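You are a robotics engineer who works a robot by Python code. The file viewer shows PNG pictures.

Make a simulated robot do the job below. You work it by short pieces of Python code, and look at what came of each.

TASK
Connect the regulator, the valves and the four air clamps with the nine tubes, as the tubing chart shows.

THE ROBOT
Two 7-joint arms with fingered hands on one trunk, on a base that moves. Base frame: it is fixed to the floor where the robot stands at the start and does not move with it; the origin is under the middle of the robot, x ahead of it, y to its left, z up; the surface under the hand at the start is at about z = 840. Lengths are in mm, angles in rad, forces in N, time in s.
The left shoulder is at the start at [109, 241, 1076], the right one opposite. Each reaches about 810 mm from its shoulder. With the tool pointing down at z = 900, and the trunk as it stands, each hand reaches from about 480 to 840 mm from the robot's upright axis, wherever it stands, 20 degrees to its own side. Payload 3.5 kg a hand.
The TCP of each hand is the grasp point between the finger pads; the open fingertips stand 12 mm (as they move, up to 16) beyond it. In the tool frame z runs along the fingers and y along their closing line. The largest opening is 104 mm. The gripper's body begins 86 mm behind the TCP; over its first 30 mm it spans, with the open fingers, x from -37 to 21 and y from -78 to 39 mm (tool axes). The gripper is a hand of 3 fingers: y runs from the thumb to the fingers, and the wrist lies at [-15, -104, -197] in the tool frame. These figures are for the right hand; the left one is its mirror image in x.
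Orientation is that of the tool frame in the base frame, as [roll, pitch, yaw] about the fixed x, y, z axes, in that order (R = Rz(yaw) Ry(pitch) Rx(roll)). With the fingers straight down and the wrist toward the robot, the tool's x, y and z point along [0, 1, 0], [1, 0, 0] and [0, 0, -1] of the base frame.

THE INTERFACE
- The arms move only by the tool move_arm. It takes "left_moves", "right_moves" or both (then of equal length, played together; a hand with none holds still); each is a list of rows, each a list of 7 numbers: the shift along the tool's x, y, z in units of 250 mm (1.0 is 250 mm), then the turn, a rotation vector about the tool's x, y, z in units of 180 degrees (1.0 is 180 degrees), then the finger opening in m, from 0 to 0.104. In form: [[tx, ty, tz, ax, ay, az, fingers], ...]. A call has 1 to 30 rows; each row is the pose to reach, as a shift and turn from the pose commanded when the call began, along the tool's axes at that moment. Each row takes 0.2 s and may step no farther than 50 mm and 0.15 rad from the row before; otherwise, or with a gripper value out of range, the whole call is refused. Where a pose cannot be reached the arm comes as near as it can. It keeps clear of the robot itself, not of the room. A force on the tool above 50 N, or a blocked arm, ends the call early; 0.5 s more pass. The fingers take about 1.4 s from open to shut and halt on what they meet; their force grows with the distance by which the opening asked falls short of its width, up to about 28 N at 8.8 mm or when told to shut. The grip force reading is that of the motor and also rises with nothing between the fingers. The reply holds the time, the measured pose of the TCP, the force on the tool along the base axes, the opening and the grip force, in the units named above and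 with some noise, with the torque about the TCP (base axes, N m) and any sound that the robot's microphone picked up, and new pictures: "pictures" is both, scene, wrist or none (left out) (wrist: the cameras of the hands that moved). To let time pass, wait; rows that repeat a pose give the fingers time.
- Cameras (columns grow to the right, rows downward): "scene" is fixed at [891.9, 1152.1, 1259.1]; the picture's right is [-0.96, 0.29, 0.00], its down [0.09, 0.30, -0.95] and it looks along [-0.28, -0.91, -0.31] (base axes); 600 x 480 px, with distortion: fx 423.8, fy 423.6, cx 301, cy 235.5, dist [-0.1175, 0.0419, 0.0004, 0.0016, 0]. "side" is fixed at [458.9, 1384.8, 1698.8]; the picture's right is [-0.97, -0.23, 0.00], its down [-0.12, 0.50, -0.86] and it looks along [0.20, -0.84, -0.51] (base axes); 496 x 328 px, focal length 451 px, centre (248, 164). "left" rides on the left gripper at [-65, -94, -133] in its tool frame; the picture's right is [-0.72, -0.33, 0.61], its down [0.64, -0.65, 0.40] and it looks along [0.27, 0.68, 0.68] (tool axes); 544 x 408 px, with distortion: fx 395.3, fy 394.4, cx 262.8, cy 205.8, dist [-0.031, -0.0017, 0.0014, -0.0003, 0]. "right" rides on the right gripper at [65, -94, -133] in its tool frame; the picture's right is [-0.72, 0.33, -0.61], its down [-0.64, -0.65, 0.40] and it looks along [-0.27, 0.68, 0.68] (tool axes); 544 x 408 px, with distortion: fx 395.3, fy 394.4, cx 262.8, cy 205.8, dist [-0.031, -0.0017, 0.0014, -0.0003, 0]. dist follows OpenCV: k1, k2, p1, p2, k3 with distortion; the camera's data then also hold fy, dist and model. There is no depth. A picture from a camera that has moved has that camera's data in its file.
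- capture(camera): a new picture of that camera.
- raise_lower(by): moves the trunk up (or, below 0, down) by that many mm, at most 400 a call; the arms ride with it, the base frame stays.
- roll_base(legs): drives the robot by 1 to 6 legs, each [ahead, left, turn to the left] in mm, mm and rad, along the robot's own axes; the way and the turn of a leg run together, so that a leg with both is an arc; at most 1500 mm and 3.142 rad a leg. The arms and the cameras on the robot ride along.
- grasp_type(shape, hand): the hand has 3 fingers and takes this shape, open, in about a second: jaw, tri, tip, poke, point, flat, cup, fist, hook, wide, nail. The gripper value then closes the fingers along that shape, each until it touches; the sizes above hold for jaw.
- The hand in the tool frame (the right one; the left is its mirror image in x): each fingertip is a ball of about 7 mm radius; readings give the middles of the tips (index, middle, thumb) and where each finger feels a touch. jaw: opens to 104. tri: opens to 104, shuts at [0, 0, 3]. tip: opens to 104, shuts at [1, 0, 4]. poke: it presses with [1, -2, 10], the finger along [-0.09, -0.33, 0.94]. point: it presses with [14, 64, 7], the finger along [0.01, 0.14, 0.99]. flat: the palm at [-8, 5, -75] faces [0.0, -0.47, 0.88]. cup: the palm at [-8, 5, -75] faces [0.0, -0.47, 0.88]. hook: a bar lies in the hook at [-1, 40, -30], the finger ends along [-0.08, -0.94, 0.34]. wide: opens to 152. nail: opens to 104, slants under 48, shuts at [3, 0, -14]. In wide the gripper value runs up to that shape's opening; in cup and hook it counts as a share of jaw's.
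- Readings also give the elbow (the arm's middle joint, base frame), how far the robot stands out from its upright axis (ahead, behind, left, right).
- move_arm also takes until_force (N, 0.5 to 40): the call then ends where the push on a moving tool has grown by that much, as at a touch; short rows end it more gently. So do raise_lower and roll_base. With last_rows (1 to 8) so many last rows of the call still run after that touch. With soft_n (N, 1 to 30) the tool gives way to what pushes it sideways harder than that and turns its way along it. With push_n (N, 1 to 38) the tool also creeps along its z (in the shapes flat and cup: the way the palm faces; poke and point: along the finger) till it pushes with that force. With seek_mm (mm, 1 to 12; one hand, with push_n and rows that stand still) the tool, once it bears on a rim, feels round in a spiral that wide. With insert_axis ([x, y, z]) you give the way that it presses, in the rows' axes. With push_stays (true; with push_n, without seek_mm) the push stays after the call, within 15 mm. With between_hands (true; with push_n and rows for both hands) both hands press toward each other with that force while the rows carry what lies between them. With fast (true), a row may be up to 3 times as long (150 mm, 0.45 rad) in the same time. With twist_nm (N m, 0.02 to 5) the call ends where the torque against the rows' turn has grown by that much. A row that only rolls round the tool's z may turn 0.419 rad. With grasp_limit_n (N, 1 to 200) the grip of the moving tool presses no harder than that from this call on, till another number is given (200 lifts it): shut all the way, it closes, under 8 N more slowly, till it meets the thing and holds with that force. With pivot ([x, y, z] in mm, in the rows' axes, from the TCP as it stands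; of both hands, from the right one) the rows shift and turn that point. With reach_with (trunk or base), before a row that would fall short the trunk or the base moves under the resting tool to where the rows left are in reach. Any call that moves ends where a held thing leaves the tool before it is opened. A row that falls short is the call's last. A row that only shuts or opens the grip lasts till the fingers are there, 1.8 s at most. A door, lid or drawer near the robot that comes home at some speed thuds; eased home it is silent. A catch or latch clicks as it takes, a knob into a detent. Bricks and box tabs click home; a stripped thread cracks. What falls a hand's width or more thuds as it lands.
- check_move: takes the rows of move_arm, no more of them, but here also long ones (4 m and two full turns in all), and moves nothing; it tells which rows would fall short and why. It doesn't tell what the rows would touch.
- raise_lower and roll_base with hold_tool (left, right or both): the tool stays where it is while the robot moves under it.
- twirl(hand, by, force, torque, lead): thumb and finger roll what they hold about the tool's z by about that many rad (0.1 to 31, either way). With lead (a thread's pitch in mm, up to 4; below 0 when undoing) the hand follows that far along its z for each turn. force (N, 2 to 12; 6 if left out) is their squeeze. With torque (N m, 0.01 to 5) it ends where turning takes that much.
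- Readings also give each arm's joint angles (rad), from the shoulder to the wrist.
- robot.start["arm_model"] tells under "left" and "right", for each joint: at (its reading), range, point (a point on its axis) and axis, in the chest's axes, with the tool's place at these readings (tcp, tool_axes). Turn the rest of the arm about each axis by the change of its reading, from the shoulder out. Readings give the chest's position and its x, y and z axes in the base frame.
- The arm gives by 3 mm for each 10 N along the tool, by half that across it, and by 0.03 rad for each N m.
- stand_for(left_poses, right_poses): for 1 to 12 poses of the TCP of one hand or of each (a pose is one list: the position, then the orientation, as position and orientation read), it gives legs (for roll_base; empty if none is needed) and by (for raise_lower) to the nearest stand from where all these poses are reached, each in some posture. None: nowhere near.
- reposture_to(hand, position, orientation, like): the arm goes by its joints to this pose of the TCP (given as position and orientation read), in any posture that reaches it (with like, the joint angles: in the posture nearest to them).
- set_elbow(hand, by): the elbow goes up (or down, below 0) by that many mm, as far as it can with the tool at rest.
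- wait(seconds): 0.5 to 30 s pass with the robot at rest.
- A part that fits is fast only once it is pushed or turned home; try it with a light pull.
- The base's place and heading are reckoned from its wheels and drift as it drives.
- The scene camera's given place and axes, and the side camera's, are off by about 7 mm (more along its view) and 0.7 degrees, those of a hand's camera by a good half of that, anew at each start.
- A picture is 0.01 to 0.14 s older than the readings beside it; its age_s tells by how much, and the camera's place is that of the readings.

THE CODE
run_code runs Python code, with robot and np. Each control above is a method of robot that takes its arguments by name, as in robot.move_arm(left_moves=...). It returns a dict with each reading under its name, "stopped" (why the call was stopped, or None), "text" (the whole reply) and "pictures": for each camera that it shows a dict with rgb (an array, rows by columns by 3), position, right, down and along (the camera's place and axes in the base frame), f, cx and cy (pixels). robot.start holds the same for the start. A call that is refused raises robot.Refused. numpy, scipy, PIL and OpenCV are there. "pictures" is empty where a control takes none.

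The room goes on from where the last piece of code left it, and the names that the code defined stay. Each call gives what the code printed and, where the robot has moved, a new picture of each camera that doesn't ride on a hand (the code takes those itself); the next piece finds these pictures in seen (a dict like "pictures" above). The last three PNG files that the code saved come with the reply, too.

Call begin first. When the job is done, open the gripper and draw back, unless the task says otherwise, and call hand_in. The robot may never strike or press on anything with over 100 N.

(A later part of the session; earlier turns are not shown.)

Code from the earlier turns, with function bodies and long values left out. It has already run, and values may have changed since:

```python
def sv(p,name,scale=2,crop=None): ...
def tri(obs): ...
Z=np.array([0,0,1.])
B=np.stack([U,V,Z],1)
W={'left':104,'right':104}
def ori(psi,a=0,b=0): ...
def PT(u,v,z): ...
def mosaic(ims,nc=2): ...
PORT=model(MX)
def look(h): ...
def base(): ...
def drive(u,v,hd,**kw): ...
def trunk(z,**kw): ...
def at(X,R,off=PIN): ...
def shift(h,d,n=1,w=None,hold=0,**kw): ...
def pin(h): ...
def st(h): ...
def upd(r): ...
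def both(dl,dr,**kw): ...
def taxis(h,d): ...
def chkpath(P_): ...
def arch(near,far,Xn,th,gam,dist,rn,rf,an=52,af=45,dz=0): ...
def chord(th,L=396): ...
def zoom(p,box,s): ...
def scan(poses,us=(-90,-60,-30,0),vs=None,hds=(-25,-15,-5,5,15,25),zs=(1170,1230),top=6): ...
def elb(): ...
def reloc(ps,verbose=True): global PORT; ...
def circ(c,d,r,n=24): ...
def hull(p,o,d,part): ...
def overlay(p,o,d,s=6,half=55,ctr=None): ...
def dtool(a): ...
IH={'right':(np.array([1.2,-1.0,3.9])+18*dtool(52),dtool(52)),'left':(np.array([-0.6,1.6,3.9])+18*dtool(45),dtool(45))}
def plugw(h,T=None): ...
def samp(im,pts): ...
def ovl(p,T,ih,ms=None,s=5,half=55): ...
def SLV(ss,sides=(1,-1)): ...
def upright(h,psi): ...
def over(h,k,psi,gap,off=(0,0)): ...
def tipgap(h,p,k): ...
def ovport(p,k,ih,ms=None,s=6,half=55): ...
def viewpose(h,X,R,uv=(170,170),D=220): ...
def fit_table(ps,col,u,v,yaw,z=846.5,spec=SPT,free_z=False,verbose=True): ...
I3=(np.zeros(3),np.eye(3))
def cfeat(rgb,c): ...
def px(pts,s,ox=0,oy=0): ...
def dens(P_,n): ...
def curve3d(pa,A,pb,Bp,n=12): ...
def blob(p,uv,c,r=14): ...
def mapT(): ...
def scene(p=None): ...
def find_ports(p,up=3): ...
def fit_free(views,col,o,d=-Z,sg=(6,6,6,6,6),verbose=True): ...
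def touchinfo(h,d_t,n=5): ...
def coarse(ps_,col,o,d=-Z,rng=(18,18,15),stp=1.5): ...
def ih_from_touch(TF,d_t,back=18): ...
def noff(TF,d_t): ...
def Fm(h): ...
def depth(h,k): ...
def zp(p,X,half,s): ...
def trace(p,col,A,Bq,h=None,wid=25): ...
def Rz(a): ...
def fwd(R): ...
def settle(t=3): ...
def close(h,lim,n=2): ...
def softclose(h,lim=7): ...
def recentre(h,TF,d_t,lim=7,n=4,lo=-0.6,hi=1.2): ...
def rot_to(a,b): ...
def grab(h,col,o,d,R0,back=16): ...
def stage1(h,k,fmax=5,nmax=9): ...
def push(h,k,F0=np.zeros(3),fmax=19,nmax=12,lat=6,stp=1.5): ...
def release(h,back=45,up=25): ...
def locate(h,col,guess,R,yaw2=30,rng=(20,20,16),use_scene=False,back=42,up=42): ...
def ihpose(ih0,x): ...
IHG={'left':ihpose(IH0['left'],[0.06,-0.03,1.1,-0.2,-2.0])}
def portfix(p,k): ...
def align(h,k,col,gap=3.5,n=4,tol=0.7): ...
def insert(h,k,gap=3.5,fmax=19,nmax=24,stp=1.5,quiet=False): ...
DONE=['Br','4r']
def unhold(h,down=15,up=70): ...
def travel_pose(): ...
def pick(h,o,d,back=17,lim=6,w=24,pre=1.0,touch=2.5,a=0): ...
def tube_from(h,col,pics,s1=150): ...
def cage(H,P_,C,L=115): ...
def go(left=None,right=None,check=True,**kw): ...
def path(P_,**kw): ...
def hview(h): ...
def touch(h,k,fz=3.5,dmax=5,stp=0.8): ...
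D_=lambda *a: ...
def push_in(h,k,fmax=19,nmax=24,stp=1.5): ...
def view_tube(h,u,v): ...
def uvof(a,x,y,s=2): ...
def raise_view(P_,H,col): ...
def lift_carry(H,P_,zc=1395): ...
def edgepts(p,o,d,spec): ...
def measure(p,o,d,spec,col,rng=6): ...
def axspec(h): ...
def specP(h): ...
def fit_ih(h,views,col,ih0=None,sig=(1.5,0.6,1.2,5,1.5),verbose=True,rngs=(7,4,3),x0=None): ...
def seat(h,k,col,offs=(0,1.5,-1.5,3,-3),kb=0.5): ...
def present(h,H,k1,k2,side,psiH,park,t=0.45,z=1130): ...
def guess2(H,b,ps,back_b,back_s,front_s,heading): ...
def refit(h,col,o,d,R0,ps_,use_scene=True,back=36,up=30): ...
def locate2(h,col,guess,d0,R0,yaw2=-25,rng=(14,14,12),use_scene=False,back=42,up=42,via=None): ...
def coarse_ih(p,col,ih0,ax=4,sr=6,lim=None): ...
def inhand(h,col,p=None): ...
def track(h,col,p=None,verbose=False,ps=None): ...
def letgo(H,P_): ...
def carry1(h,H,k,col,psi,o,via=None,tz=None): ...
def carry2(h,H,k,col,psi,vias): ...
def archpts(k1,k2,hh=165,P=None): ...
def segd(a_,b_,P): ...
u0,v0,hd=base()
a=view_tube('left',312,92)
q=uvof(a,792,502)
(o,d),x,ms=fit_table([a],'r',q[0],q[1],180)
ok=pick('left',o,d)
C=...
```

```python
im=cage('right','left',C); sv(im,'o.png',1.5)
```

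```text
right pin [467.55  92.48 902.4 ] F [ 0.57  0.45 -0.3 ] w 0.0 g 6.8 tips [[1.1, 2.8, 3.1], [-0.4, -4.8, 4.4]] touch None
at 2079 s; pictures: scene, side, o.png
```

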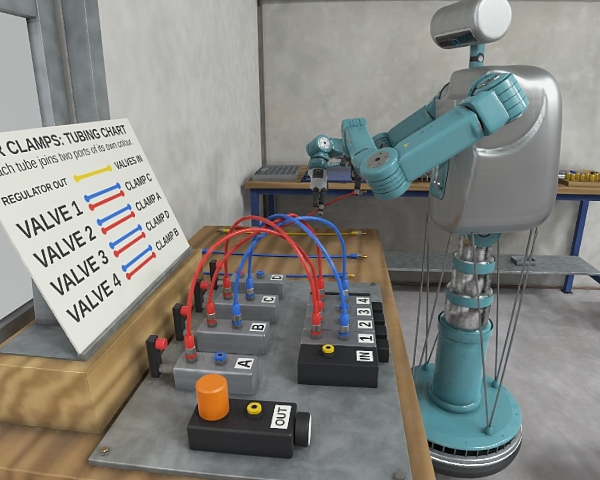

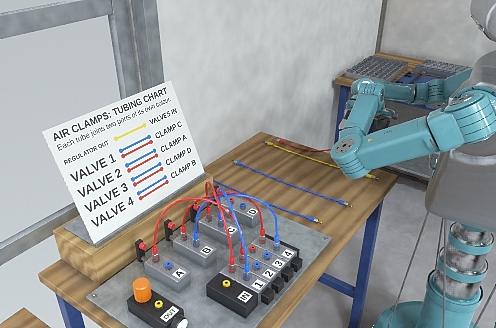

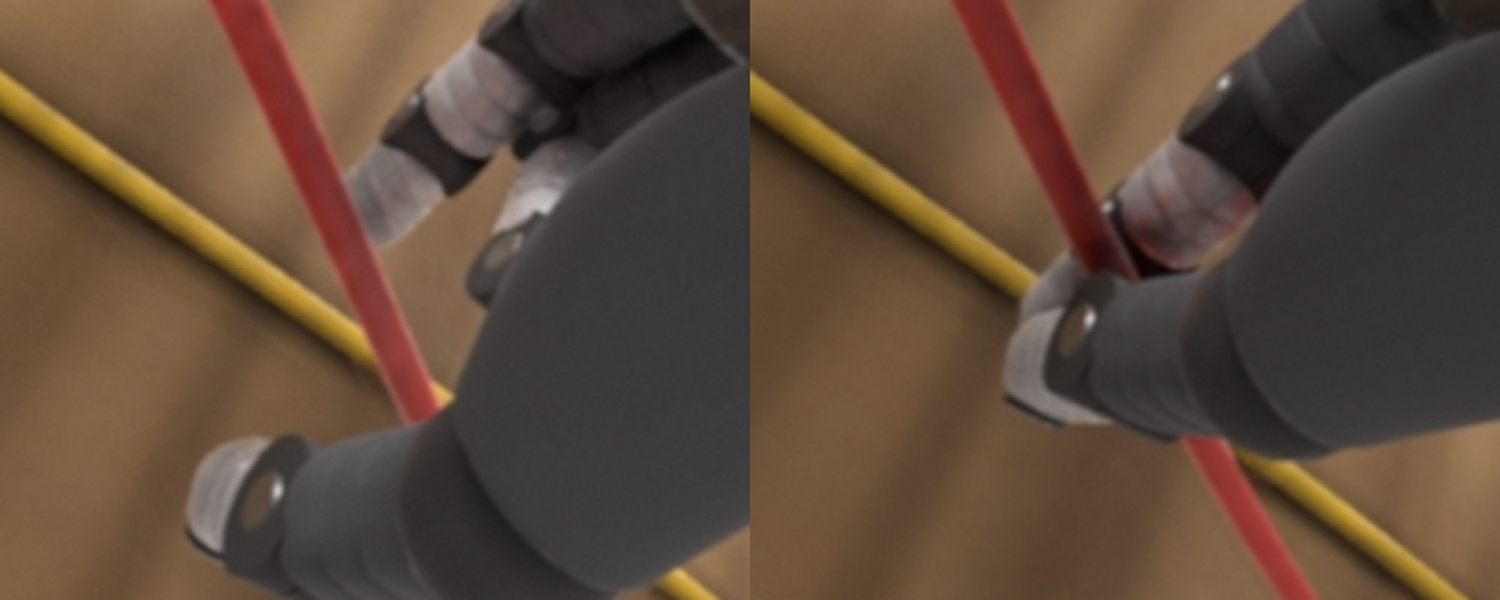

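```python
letgo('right','left')
lift_carry('right','left',zc=1390)
drive(-25,385,19); st('left'); st('right'); elb()
sv(scene(),'s.png',2)
```

```text
STOPPED stopped in row 4 (left hand): the held thing left the tool; the commanded pose is now the measured one
left pin [354.26  90.21 963.  ] F [ 0.3 -0.2  0.1] w 0.0 g 1.9 tips [[-1.4, 8.3, 4.2], [0.2, -7.4, 2.8]] touch None
left off by 3.7 0.005
right off by 3.9 0.003
right pin [ 449.99  144.96 1393.2 ] F [-0.02 -0.22 -1.3 ] w 0.0 g 7.4 tips [[1.1, 2.8, 3.1], [-0.4, -4.8, 4.4]] touch None
left pin [ 359.62  325.28 1205.2 ] F [0.32 0.02 0.4 ] w 31.7 g 0.0 tips [[0.0, 24.2, 4.7], [0.7, -25.1, 2.9]] touch None
base [-19.1 370.1  18.8]
left pin [ 286.63  641.5  1205.9 ] F [ 0.47 -0.35  0.  ] w 31.7 g 0.1 tips [[0.0, 24.2, 4.7], [0.7, -25.1, 2.9]] touch None
right pin [ 428.19  497.65 1392.1 ] F [-0.56 -0.99 -0.1 ] w 0.0 g 7.1 tips [[1.1, 2.8, 3.1], [-0.4, -4.8, 4.4]] touch None
elbows [  61.61  877.69 1243.  ] [ 373.24  227.01 1422.5 ]
at 2123 s; pictures: scene, side, s.png
```

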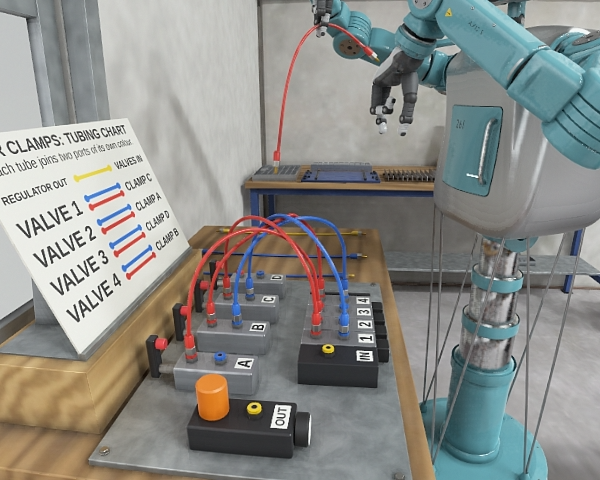

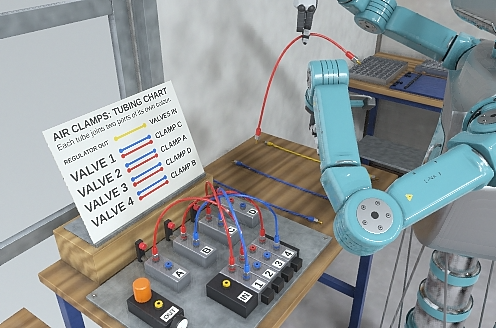

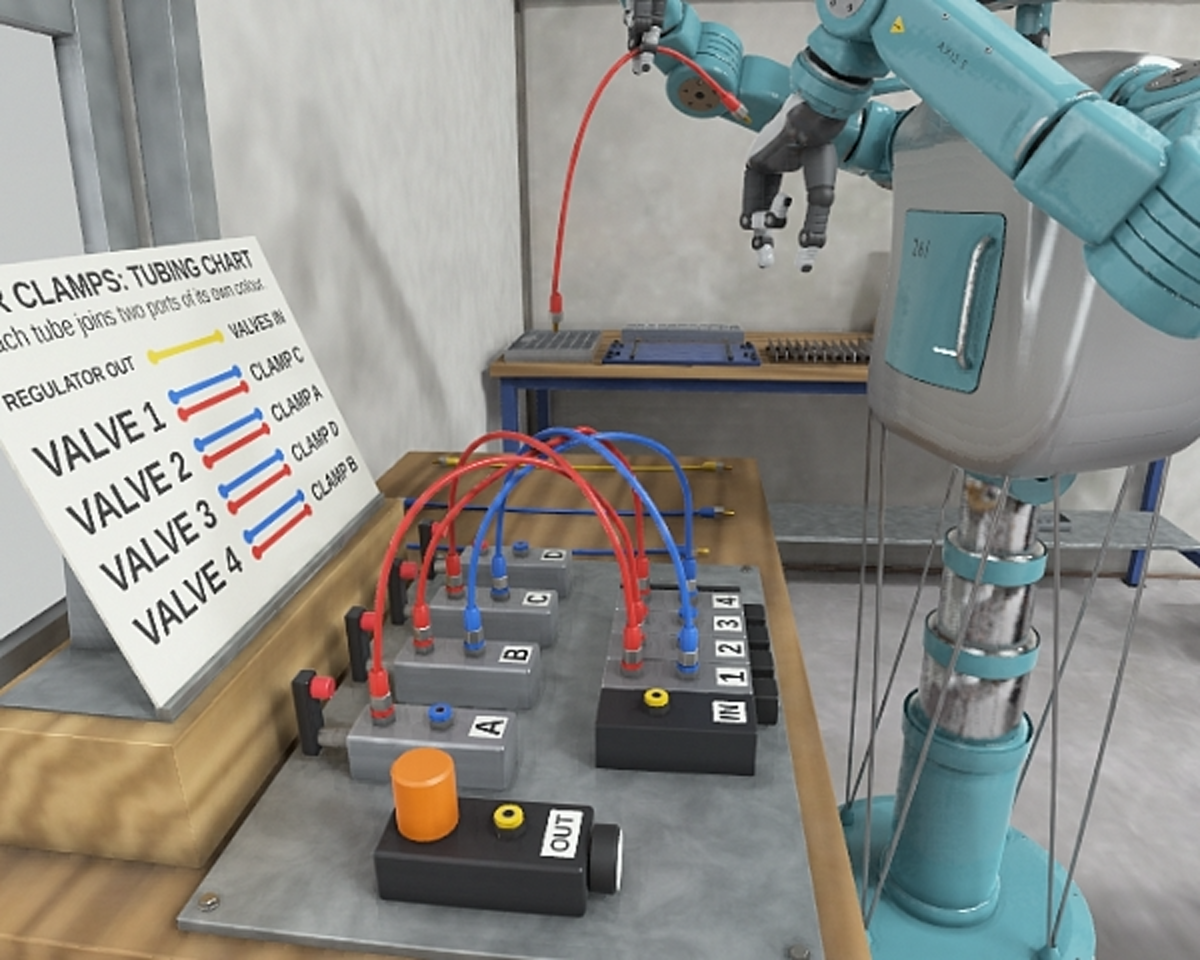

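```python
LG3=ori(-38,42); W['left']=30
go(left=at(PT(400,480,1070),ori(-42,42)),step=20,until_force=3); elb()
go(right=at(PT(490,580,1290),ori(70,0)),step=8,astep=0.05,until_force=3)
trunk(1275,hold_tool='both')
go(right=at(PT(505,590,1278),ori(65,0)),step=8,astep=0.05,until_force=3); st('right')
go(left=at(PT(500,480,1030),LG3),step=15,until_force=3); elb()
settle(8)
a=look('left'); b=look('right'); ps=scene(); reloc([a,b])
sv(ps,'s.png',2); sv(mosaic([a,b]),'h.png',1.5)
```

```text
left off by 3.7 0.006
elbows [ 176.69  721.11 1169.7 ] [ 373.24  227.01 1422.5 ]
right pin [ 504.98  589.12 1275.7 ] F [ 0.04 -0.09  0.3 ] w 0.0 g 6.6 tips [[1.1, 2.8, 3.1], [-0.4, -4.8, 4.4]] touch None
elbows [ 208.33  694.38 1140.2 ] [ 376.18  252.04 1365.9 ]
map shift [-13.75  27.53] mrad 38.6
  left {'Dr': [0.6, 1.1], 'Db': [0.6, 1.2]}
  right {'Dr': [-0.2, -1.3], 'Db': [-0.0, -1.2], 'IN': [0.8, -2.1]}
at 2160 s; pictures: scene, side, s.png, h.png
```

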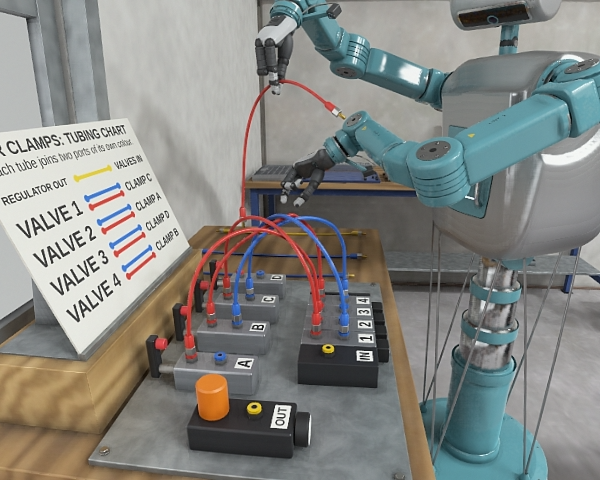

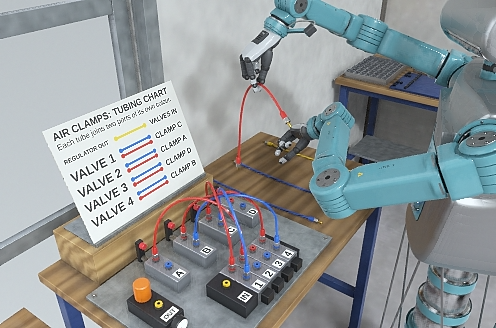

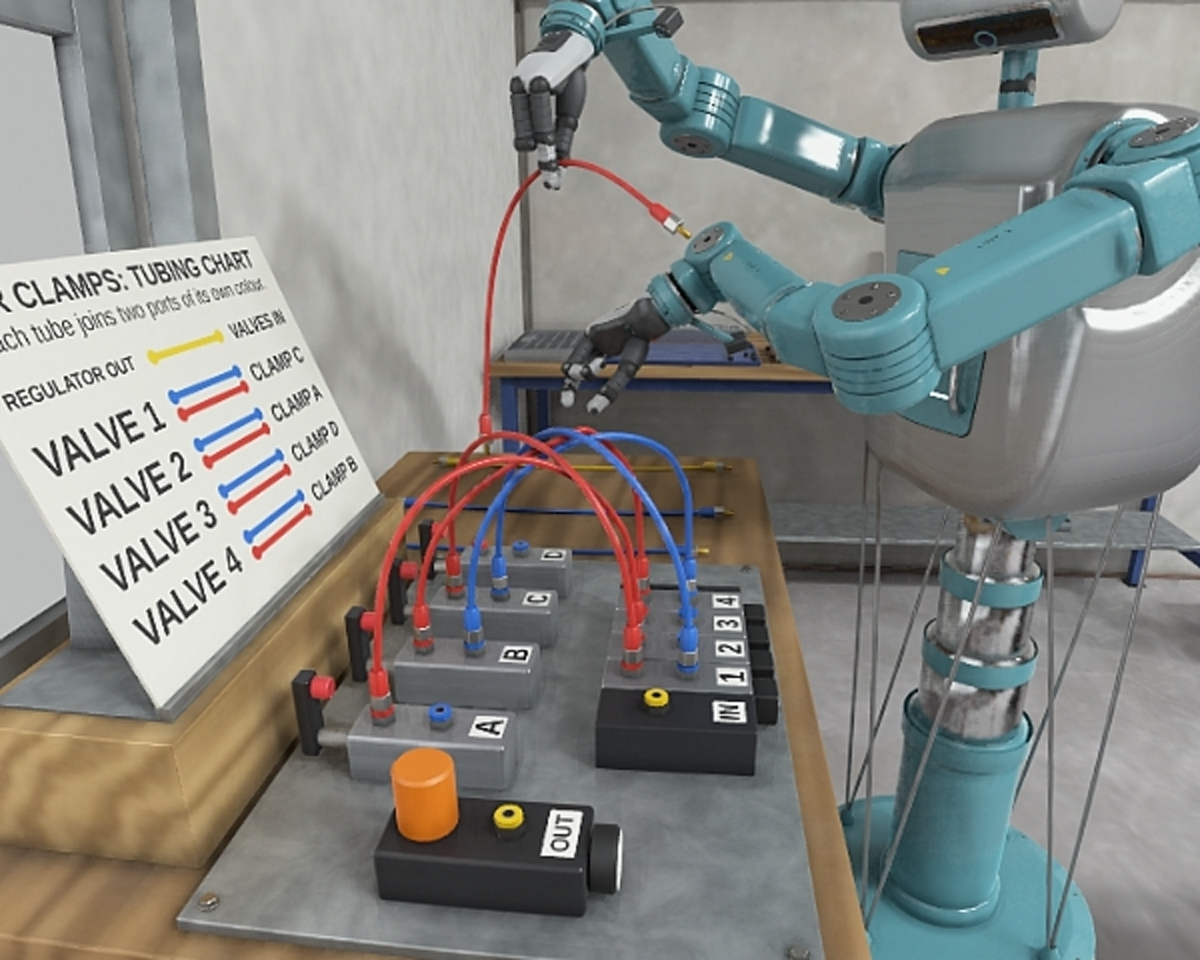

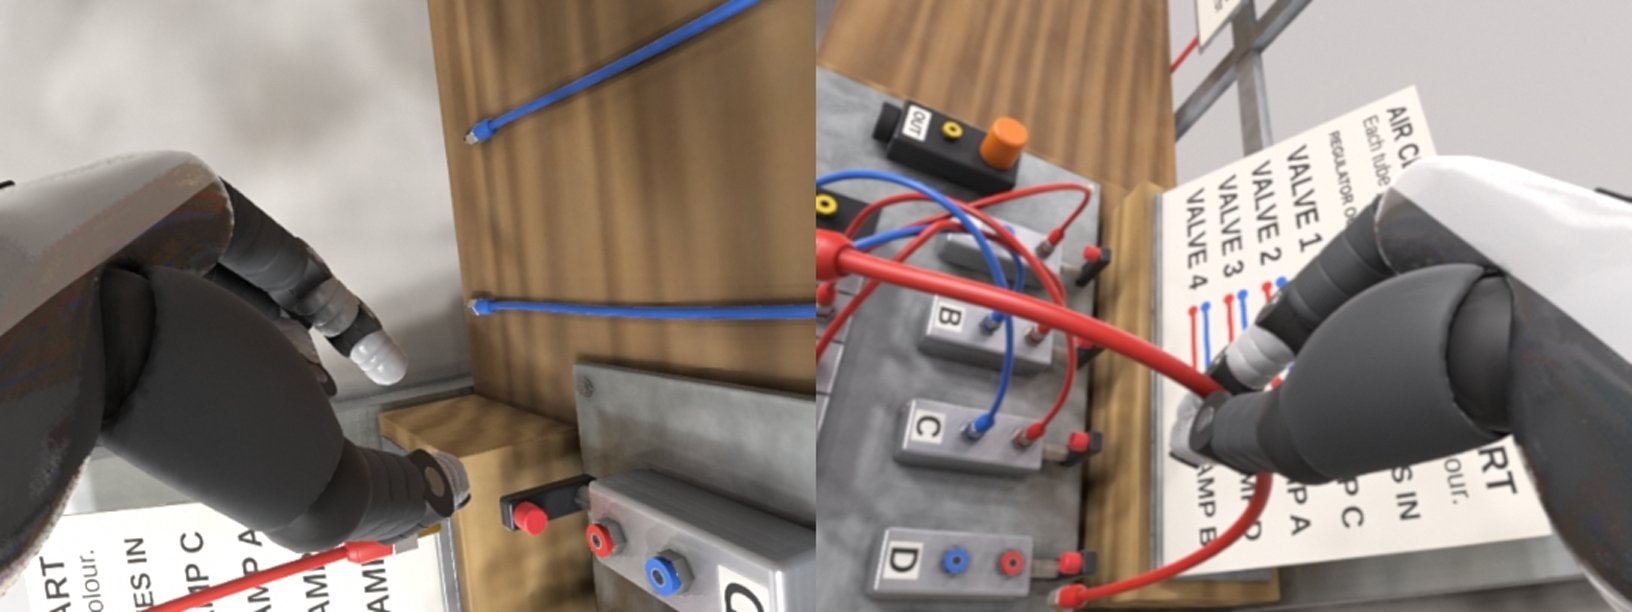

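```python
reloc([a])
g,e=tri([(a,px([(415,540)],1.5)[0]),(b,px([(1057,597)],1.5,816)[0])]); print(B.T@g,e)
o,d,ps_=locate2('left','r',g,-Z,LG3,yaw2=-20); elb()
im=grab('left','r',o,d,LG3); st('left'); elb()
sv(im,'g.png',1.5)
```

```text
map shift [-11.08  29.91] mrad 25.7
  left {'Dr': [-0.0, 0.3], 'Db': [0.1, -0.2]}
[ 585.93  565.17 1005.32] [1.4929588212215648, 1.4929588212214662]
coarse [ 585.93  563.17 1005.32] score 12.4
plug [ 584.74  563.1  1007.25] dir [-0.   -0.01 -1.  ] pts [32, 19] rms 0.4 sd [0.28 0.09 0.22 0.82 0.22]
elbows [ 211.57  722.89 1174.5 ] [ 377.01  252.93 1366.1 ]
touch [[-0.1, 5.1, 5.6], [1.3, -6.6, 5.3]] tips [[-1.2, 9.6, 5.0], [-0.2, -12.4, 2.8]] | n of touch [-1.33 -2.17] n of tips [-0.11  0.55] gap 22.0 g 7.0
 offset -2.46
touch [[0.2, 6.2, 4.1], [1.2, -7.4, 2.7]] tips [[-0.7, 11.1, 4.3], [-0.6, -12.1, 2.9]] | n of touch [-0.55 -0.38] n of tips [-0.01  0.85] gap 23.2 g 6.6
 offset -0.91
touch [[0.3, 5.1, 4.8], [0.0, -7.8, 3.8]] tips [[-1.2, 9.7, 4.7], [0.0, -13.6, 3.2]] | n of touch [-1.09 -0.22] n of tips [0.09 0.2 ] gap 23.3 g 6.9
 offset -0.97
touch [[-1.2, 6.3, 3.8], [0.0, -7.9, 3.2]] tips [[-1.3, 10.1, 4.0], [-0.8, -12.8, 3.2]] | n of touch [0.66 0.22] n of tips [0.63 0.8 ] gap 22.9 g 6.7
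 offset 0.06
 in hand score 21.7 [-1.08  0.11  2.15] yaw -0.9 d [-0.63 -0.02  0.77]
left pin [ 587.66  565.98 1023.38] F [ 0.93 -0.16 -0.2 ] w 9.3 g 10.1 tips [[-0.9, 10.1, 4.6], [-1.3, -12.7, 2.8]] touch [[-0.9, 6.3, 4.0], None, [-0.7, -7.1, 4.0]]
elbows [ 215.11  710.94 1164.9 ] [ 377.01  252.93 1366.1 ]
at 2217 s; pictures: scene, side, o.png, g.png
```

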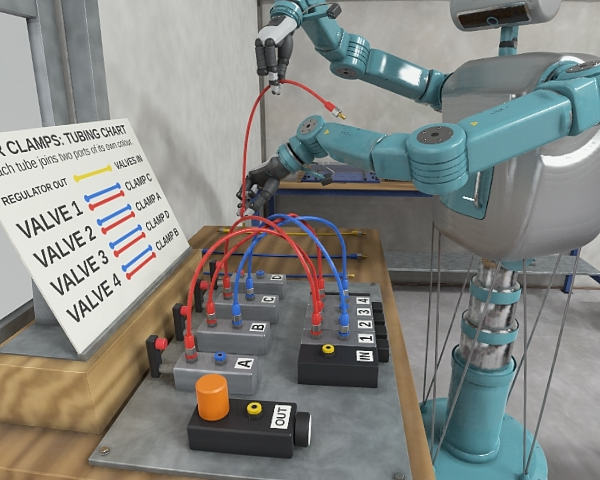

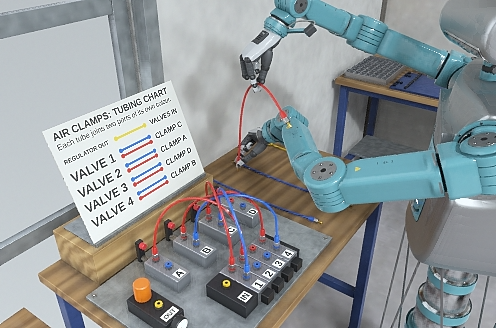

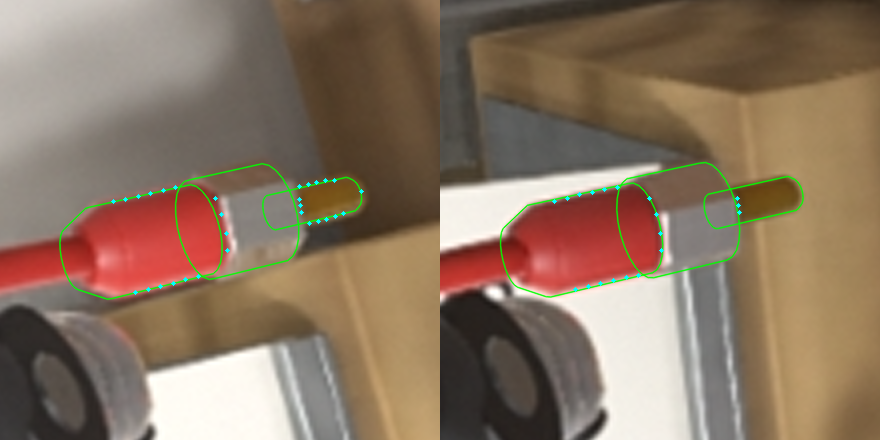

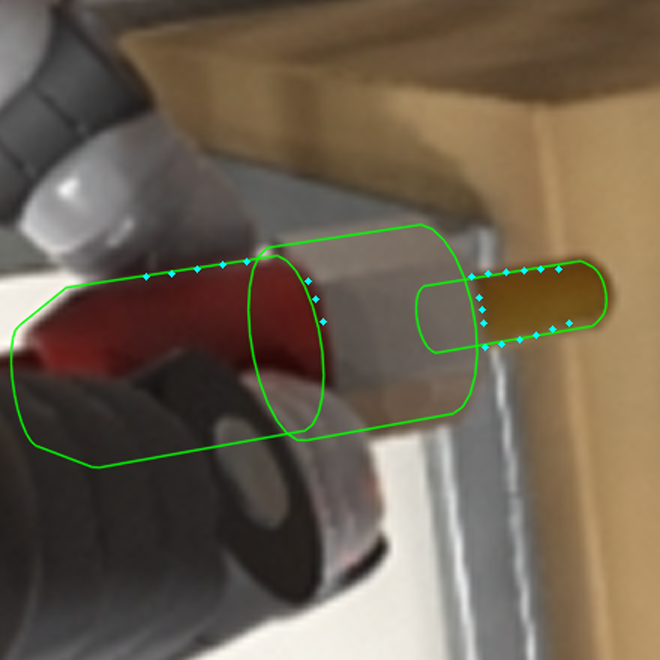

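```python
im2=carry1('left','right','Dr','r',-35,o)
sv(im2,'o.png',1.5); sv(look('left'),'h.png',1.5); sv(scene(),'s.png',2)
```

```text
piv -0.9 [16]
piv 0.1 [24]
left pin [592.13 599.55 942.21] F [-0.13  0.05 -0.5 ] w 9.3 g 10.3 tips [[-0.9, 10.1, 4.6], [-1.3, -12.7, 2.8]] touch [[-1.3, 6.4, 4.3], None, [-1.2, -6.8, 3.0]]
right pin [ 513.35  622.24 1175.2 ] F [-0.62 -0.58  0.2 ] w 0.0 g 6.9 tips [[1.1, 2.8, 3.1], [-0.8, -4.8, 4.1]] touch None
elbows [ 197.91  708.57 1125.1 ] [ 382.43  266.22 1312.7 ]
every row is in reach
at 2224 s; pictures: scene, side, o.png, h.png, s.png
```

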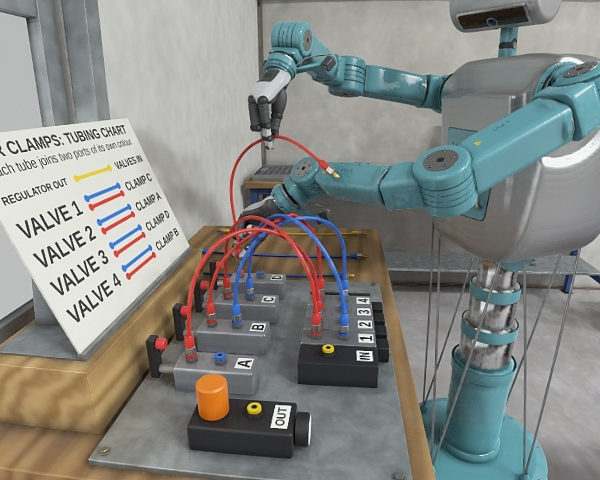

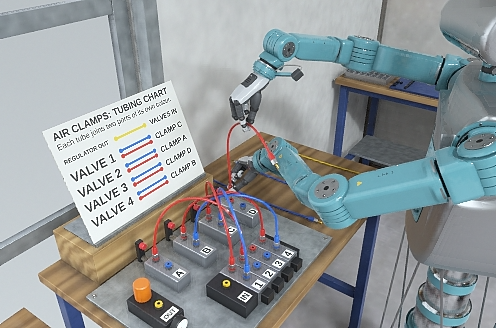

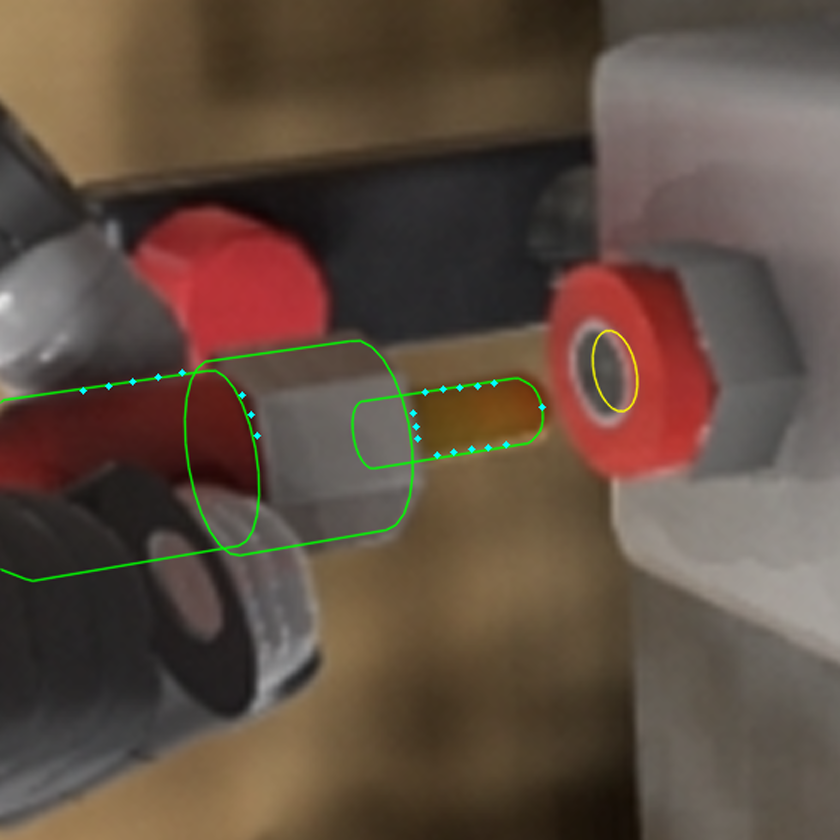

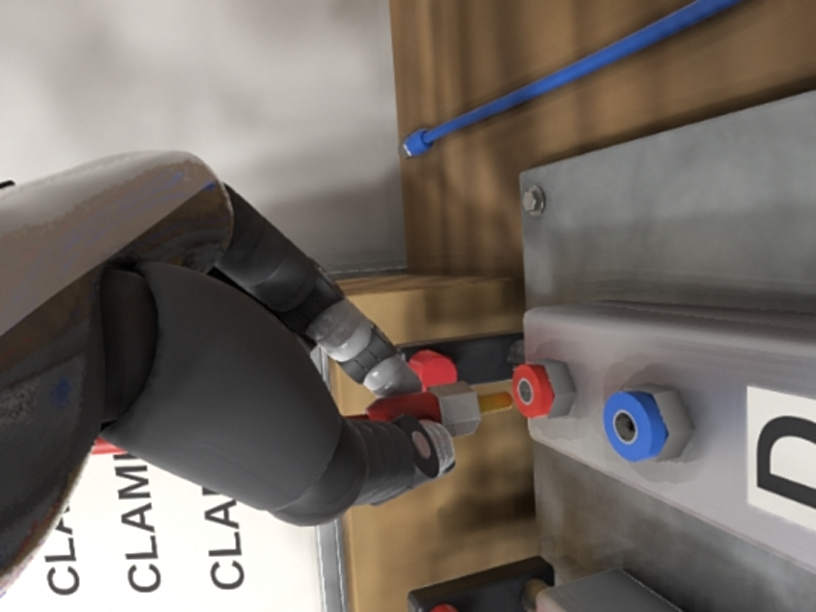

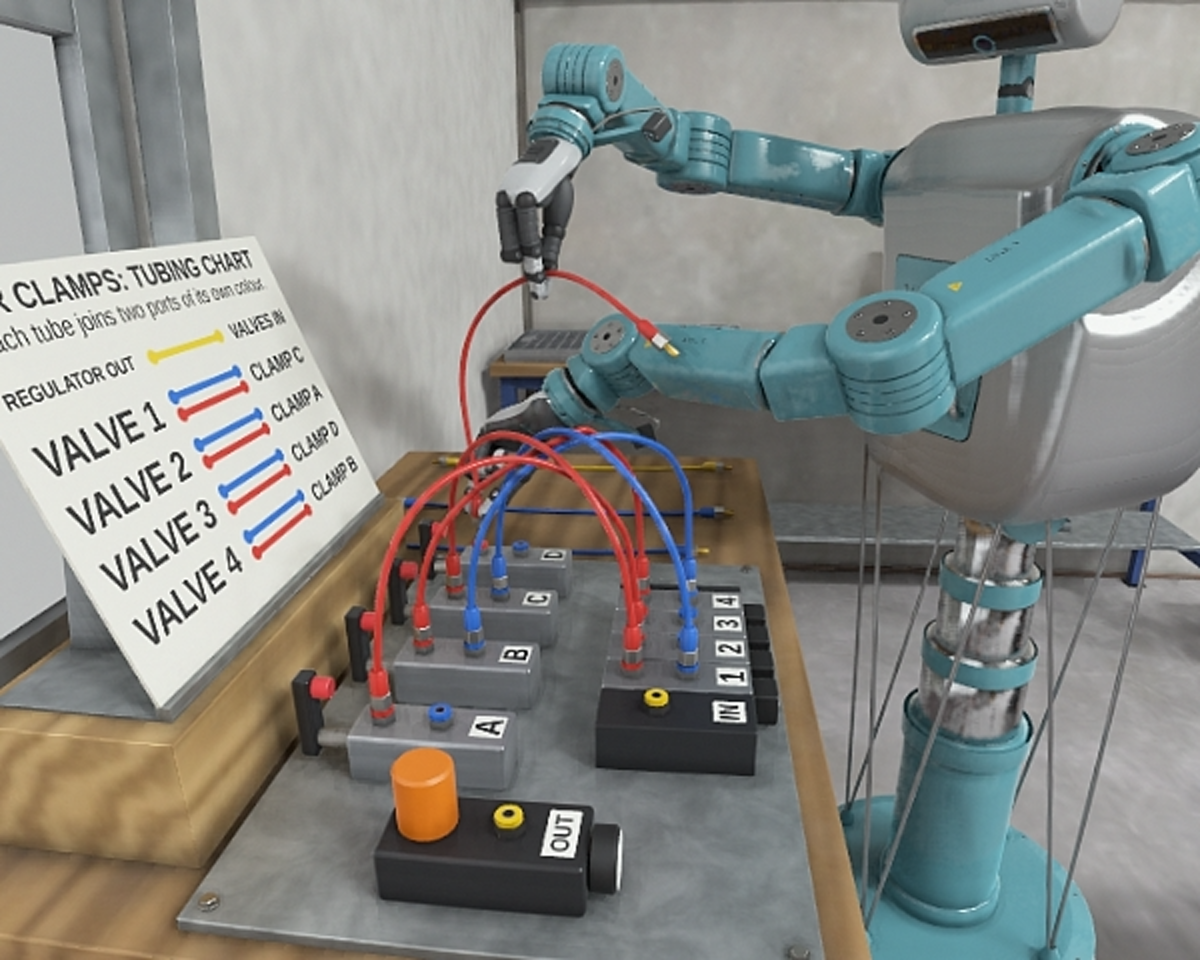

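```python
shift('right',-Z*4,n=2)
why=seat('left','Dr','r'); st('right')
```

```text
align err [ 0.59 -2.04 -3.46] dl [0.61 0.01 0.84] ['Dr', 'Db'] axis [-0.    0.01] piv -0.1 [24]
 align err [-1.13  1.16  0.51] dl [-0.16  0.06 -0.33] ['Dr', 'Db'] axis [-0.   -0.02] piv -1.5 [15]
 align err [-0.2   0.94 -1.04] dl [ 0.28 -0.65 -0.04] ['Dr', 'Db'] axis [ 0.01 -0.04] piv -1.9 [5]
 align err [-1.02  0.78  0.47] dl [ 0.39 -0.29  0.15] ['Dr', 'Db'] axis [ 0.01 -0.04] piv -2.0 [5]
 tip y 0.1 toward camera -0.0 hv [0.95 0.32]
>> heard: snap
c2.5 d-0.9 F(-0.4,-0.2,-0.3) | c4.0 d0.4 F(-0.0,-0.0,-0.3) | c5.5 d0.8 F(-0.2,-0.6,-0.3) | c7.0 d1.5 F(0.4,-0.4,0.6) | c8.5 d3.0 F(0.4,-0.3,2.4) | c10.0 d3.5 F(0.8,-0.7,4.1) | c11.5 d6.8 F(0.1,-1.0,3.3) | c13.0 d7.3 F(-0.2,-0.2,4.9) | c14.5 d8.3 F(-0.1,-0.3,5.9) | c16.0 d8.7 F(-0.1,0.2,6.7) | c17.5 d9.0 F(0.2,-0.3,7.7) | c19.0 d9.5 F(-0.3,-0.2,9.3) | c20.5 d11.7 F(-0.2,0.2,9.9) | c22.0 d12.2 F(0.1,0.1,11.2) | c23.5 d15.0 F(-0.2,-0.3,8.9) | c25.0 d16.4 F(0.6,0.2,9.9)
-> snap end [ 2.04 -2.72] lat [ 0.37 -0.68]
right pin [ 511.53  622.46 1172.  ] F [ 0.23  0.75 -0.9 ] w 0.0 g 6.8 tips [[1.1, 2.8, 3.1], [-0.8, -4.8, 4.1]] touch None
at 2245 s; pictures: scene, side, o.png
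```

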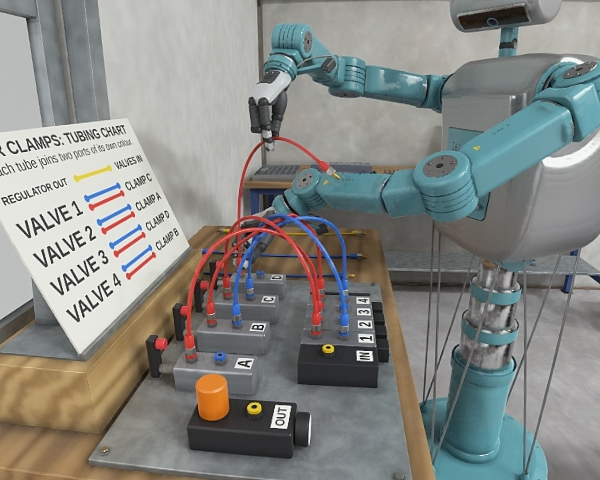

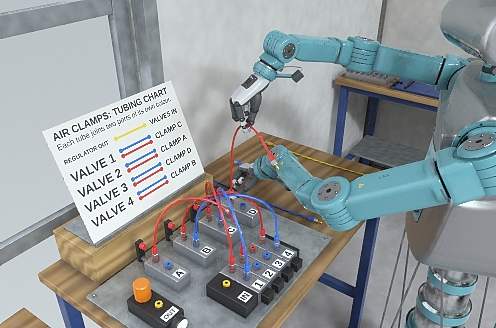

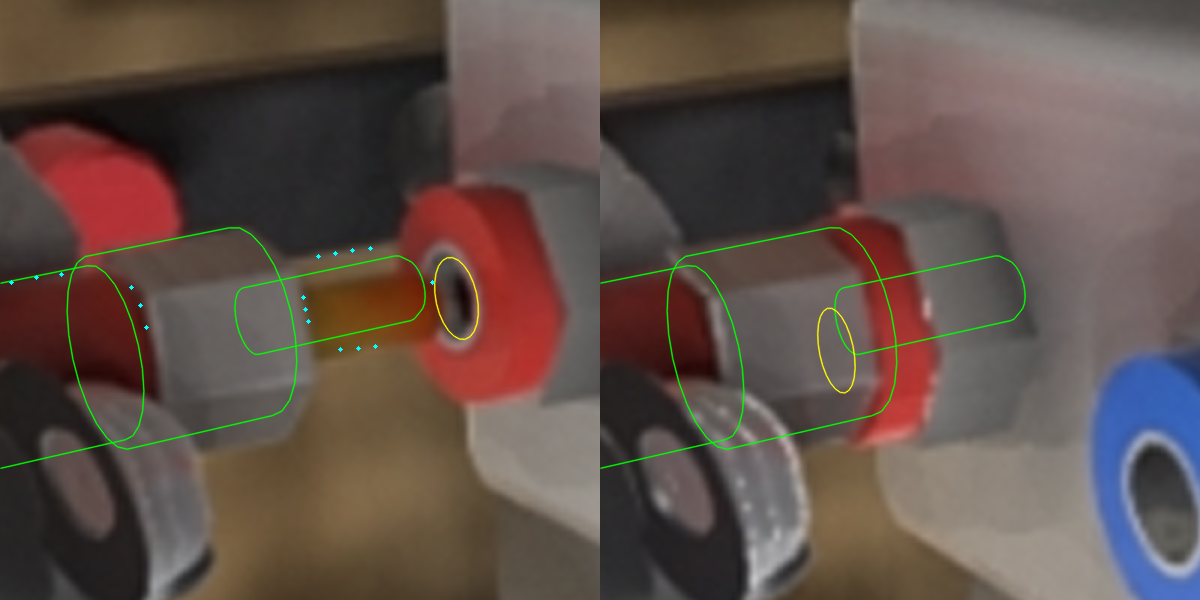

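```python
_tr=track
def track(h,col,p=None,verbose=False,ps=None):
    old=IH[h]; p,m=_tr(h,col,p)
    if p['npts'][0]<17:
        IH[h]=old; d0,d=IHG[h][1],old[1]; p['piv']=round(np.degrees(np.arctan2(np.cross(d0,d)[1],d0@d)),1); p['npts'].append('kept')
    return p,m
go(right=at(PT(520,612,1152),ori(65,0)),step=6,until_force=3)
release('left',50,30); DONE.append('Dr')
go(left=at(PT(430,480,1010),ori(-38,42)),step=15,until_force=3)
go(left=at(PT(320,560,1110),ori(-45,20)),step=15,until_force=3)
go(left=at(PT(255,680,1150),ori(-55,5)),step=15,until_force=3); elb()
st('right'); drive(-25,580,12,hold_tool='right'); st('right'); st('left'); elb()
sv(scene(),'s.png',2)
```

```text
left off by 3.5 0.005
elbows [  22.26  890.39 1163.5 ] [ 387.43  253.89 1301.2 ]
right pin [ 521.38  612.8  1153.4 ] F [0.46 0.19 0.7 ] w 0.0 g 6.8 tips [[1.1, 2.8, 3.1], [-0.8, -4.8, 4.1]] touch None
base [-31.  578.8  11.9]
right pin [ 519.44  611.22 1152.1 ] F [-1.17 -0.05  0.  ] w 0.0 g 7.0 tips [[1.1, 2.8, 3.1], [-0.8, -4.8, 4.1]] touch None
left pin [ 280.48  854.84 1148.61] F [ 0.55  0.23 -0.7 ] w 26.5 g 0.0 tips [[-0.1, 19.3, 4.0], [0.4, -20.9, 3.4]] touch None
elbows [  79.97 1085.54 1164.4 ] [ 356.9  270.9 1285.5]
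at 2281 s; pictures: scene, side, s.png
```

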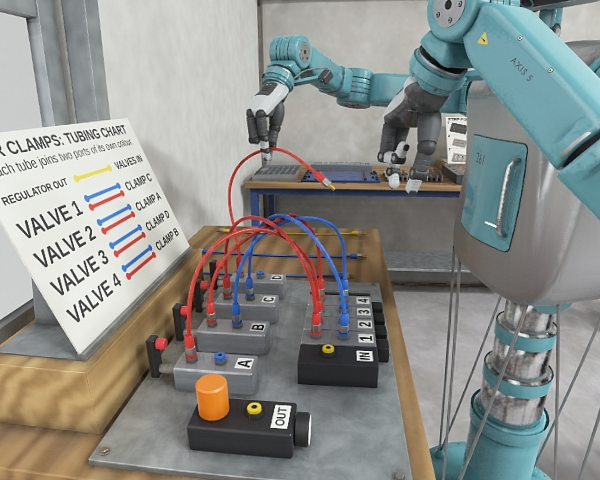

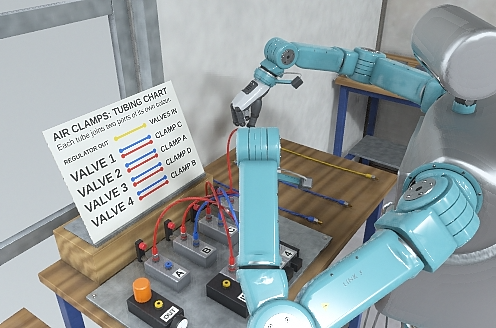

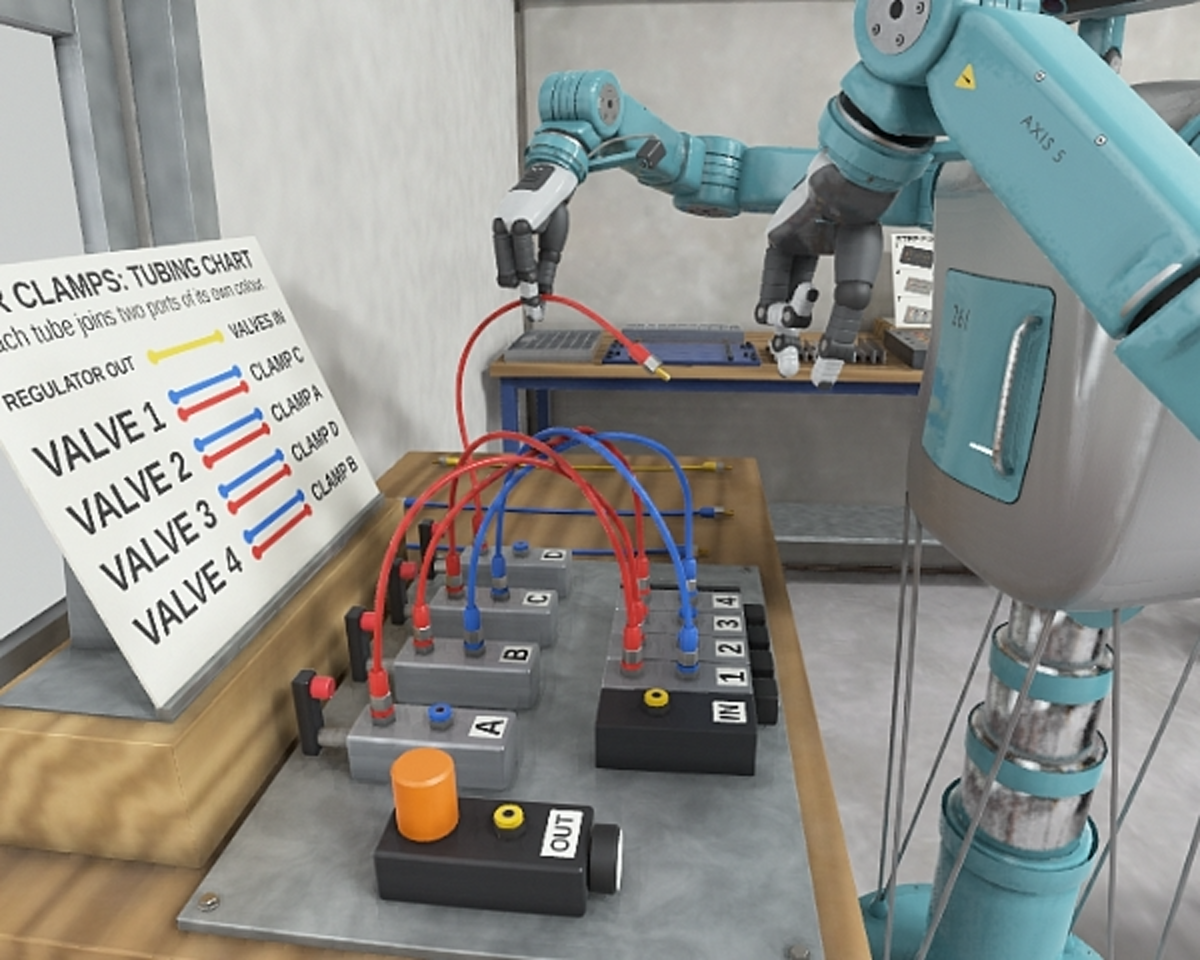

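```python
drive(-35,785,3,hold_tool='right'); st('right'); elb()
go(left=at(PT(330,850,1030),ori(-90,35)),step=15,until_force=3); settle(1)
a=look('left'); b=look('right'); reloc([a]); ps=scene()
sv(ps,'s.png',2); sv(mosaic([a,b]),'h.png',1.5)
print({k:(B.T@PORT[k]).round(0)[:2].tolist() for k in ('1b','2b','3b','4b','1r','2r','3r','4r','Dr')})
```

```text
base [-35.  783.5   3.5]
right pin [ 519.11  611.51 1151.5 ] F [-1.03 -0.64  0.1 ] w 0.0 g 7.1 tips [[1.1, 2.8, 3.1], [-0.8, -5.3, 4.7]] touch None
elbows [ 144.76 1270.4  1163.5 ] [ 270.13  357.81 1273.6 ]
map shift [-15.39  27.38] mrad 43.7
  left {'3r': [0.1, -0.1], '3b': [0.1, -0.1], '2b': [0.0, -0.1], 'IN': [-0.1, 0.0]}
{'1b': [354.0, 817.0], '2b': [356.0, 772.0], '3b': [358.0, 727.0], '4b': [360.0, 682.0], '1r': [399.0, 819.0], '2r': [401.0, 774.0], '3r': [403.0, 729.0], '4r': [405.0, 684.0], 'Dr': [591.0, 598.0]}
at 2298 s; pictures: scene, side, s.png, h.png
```

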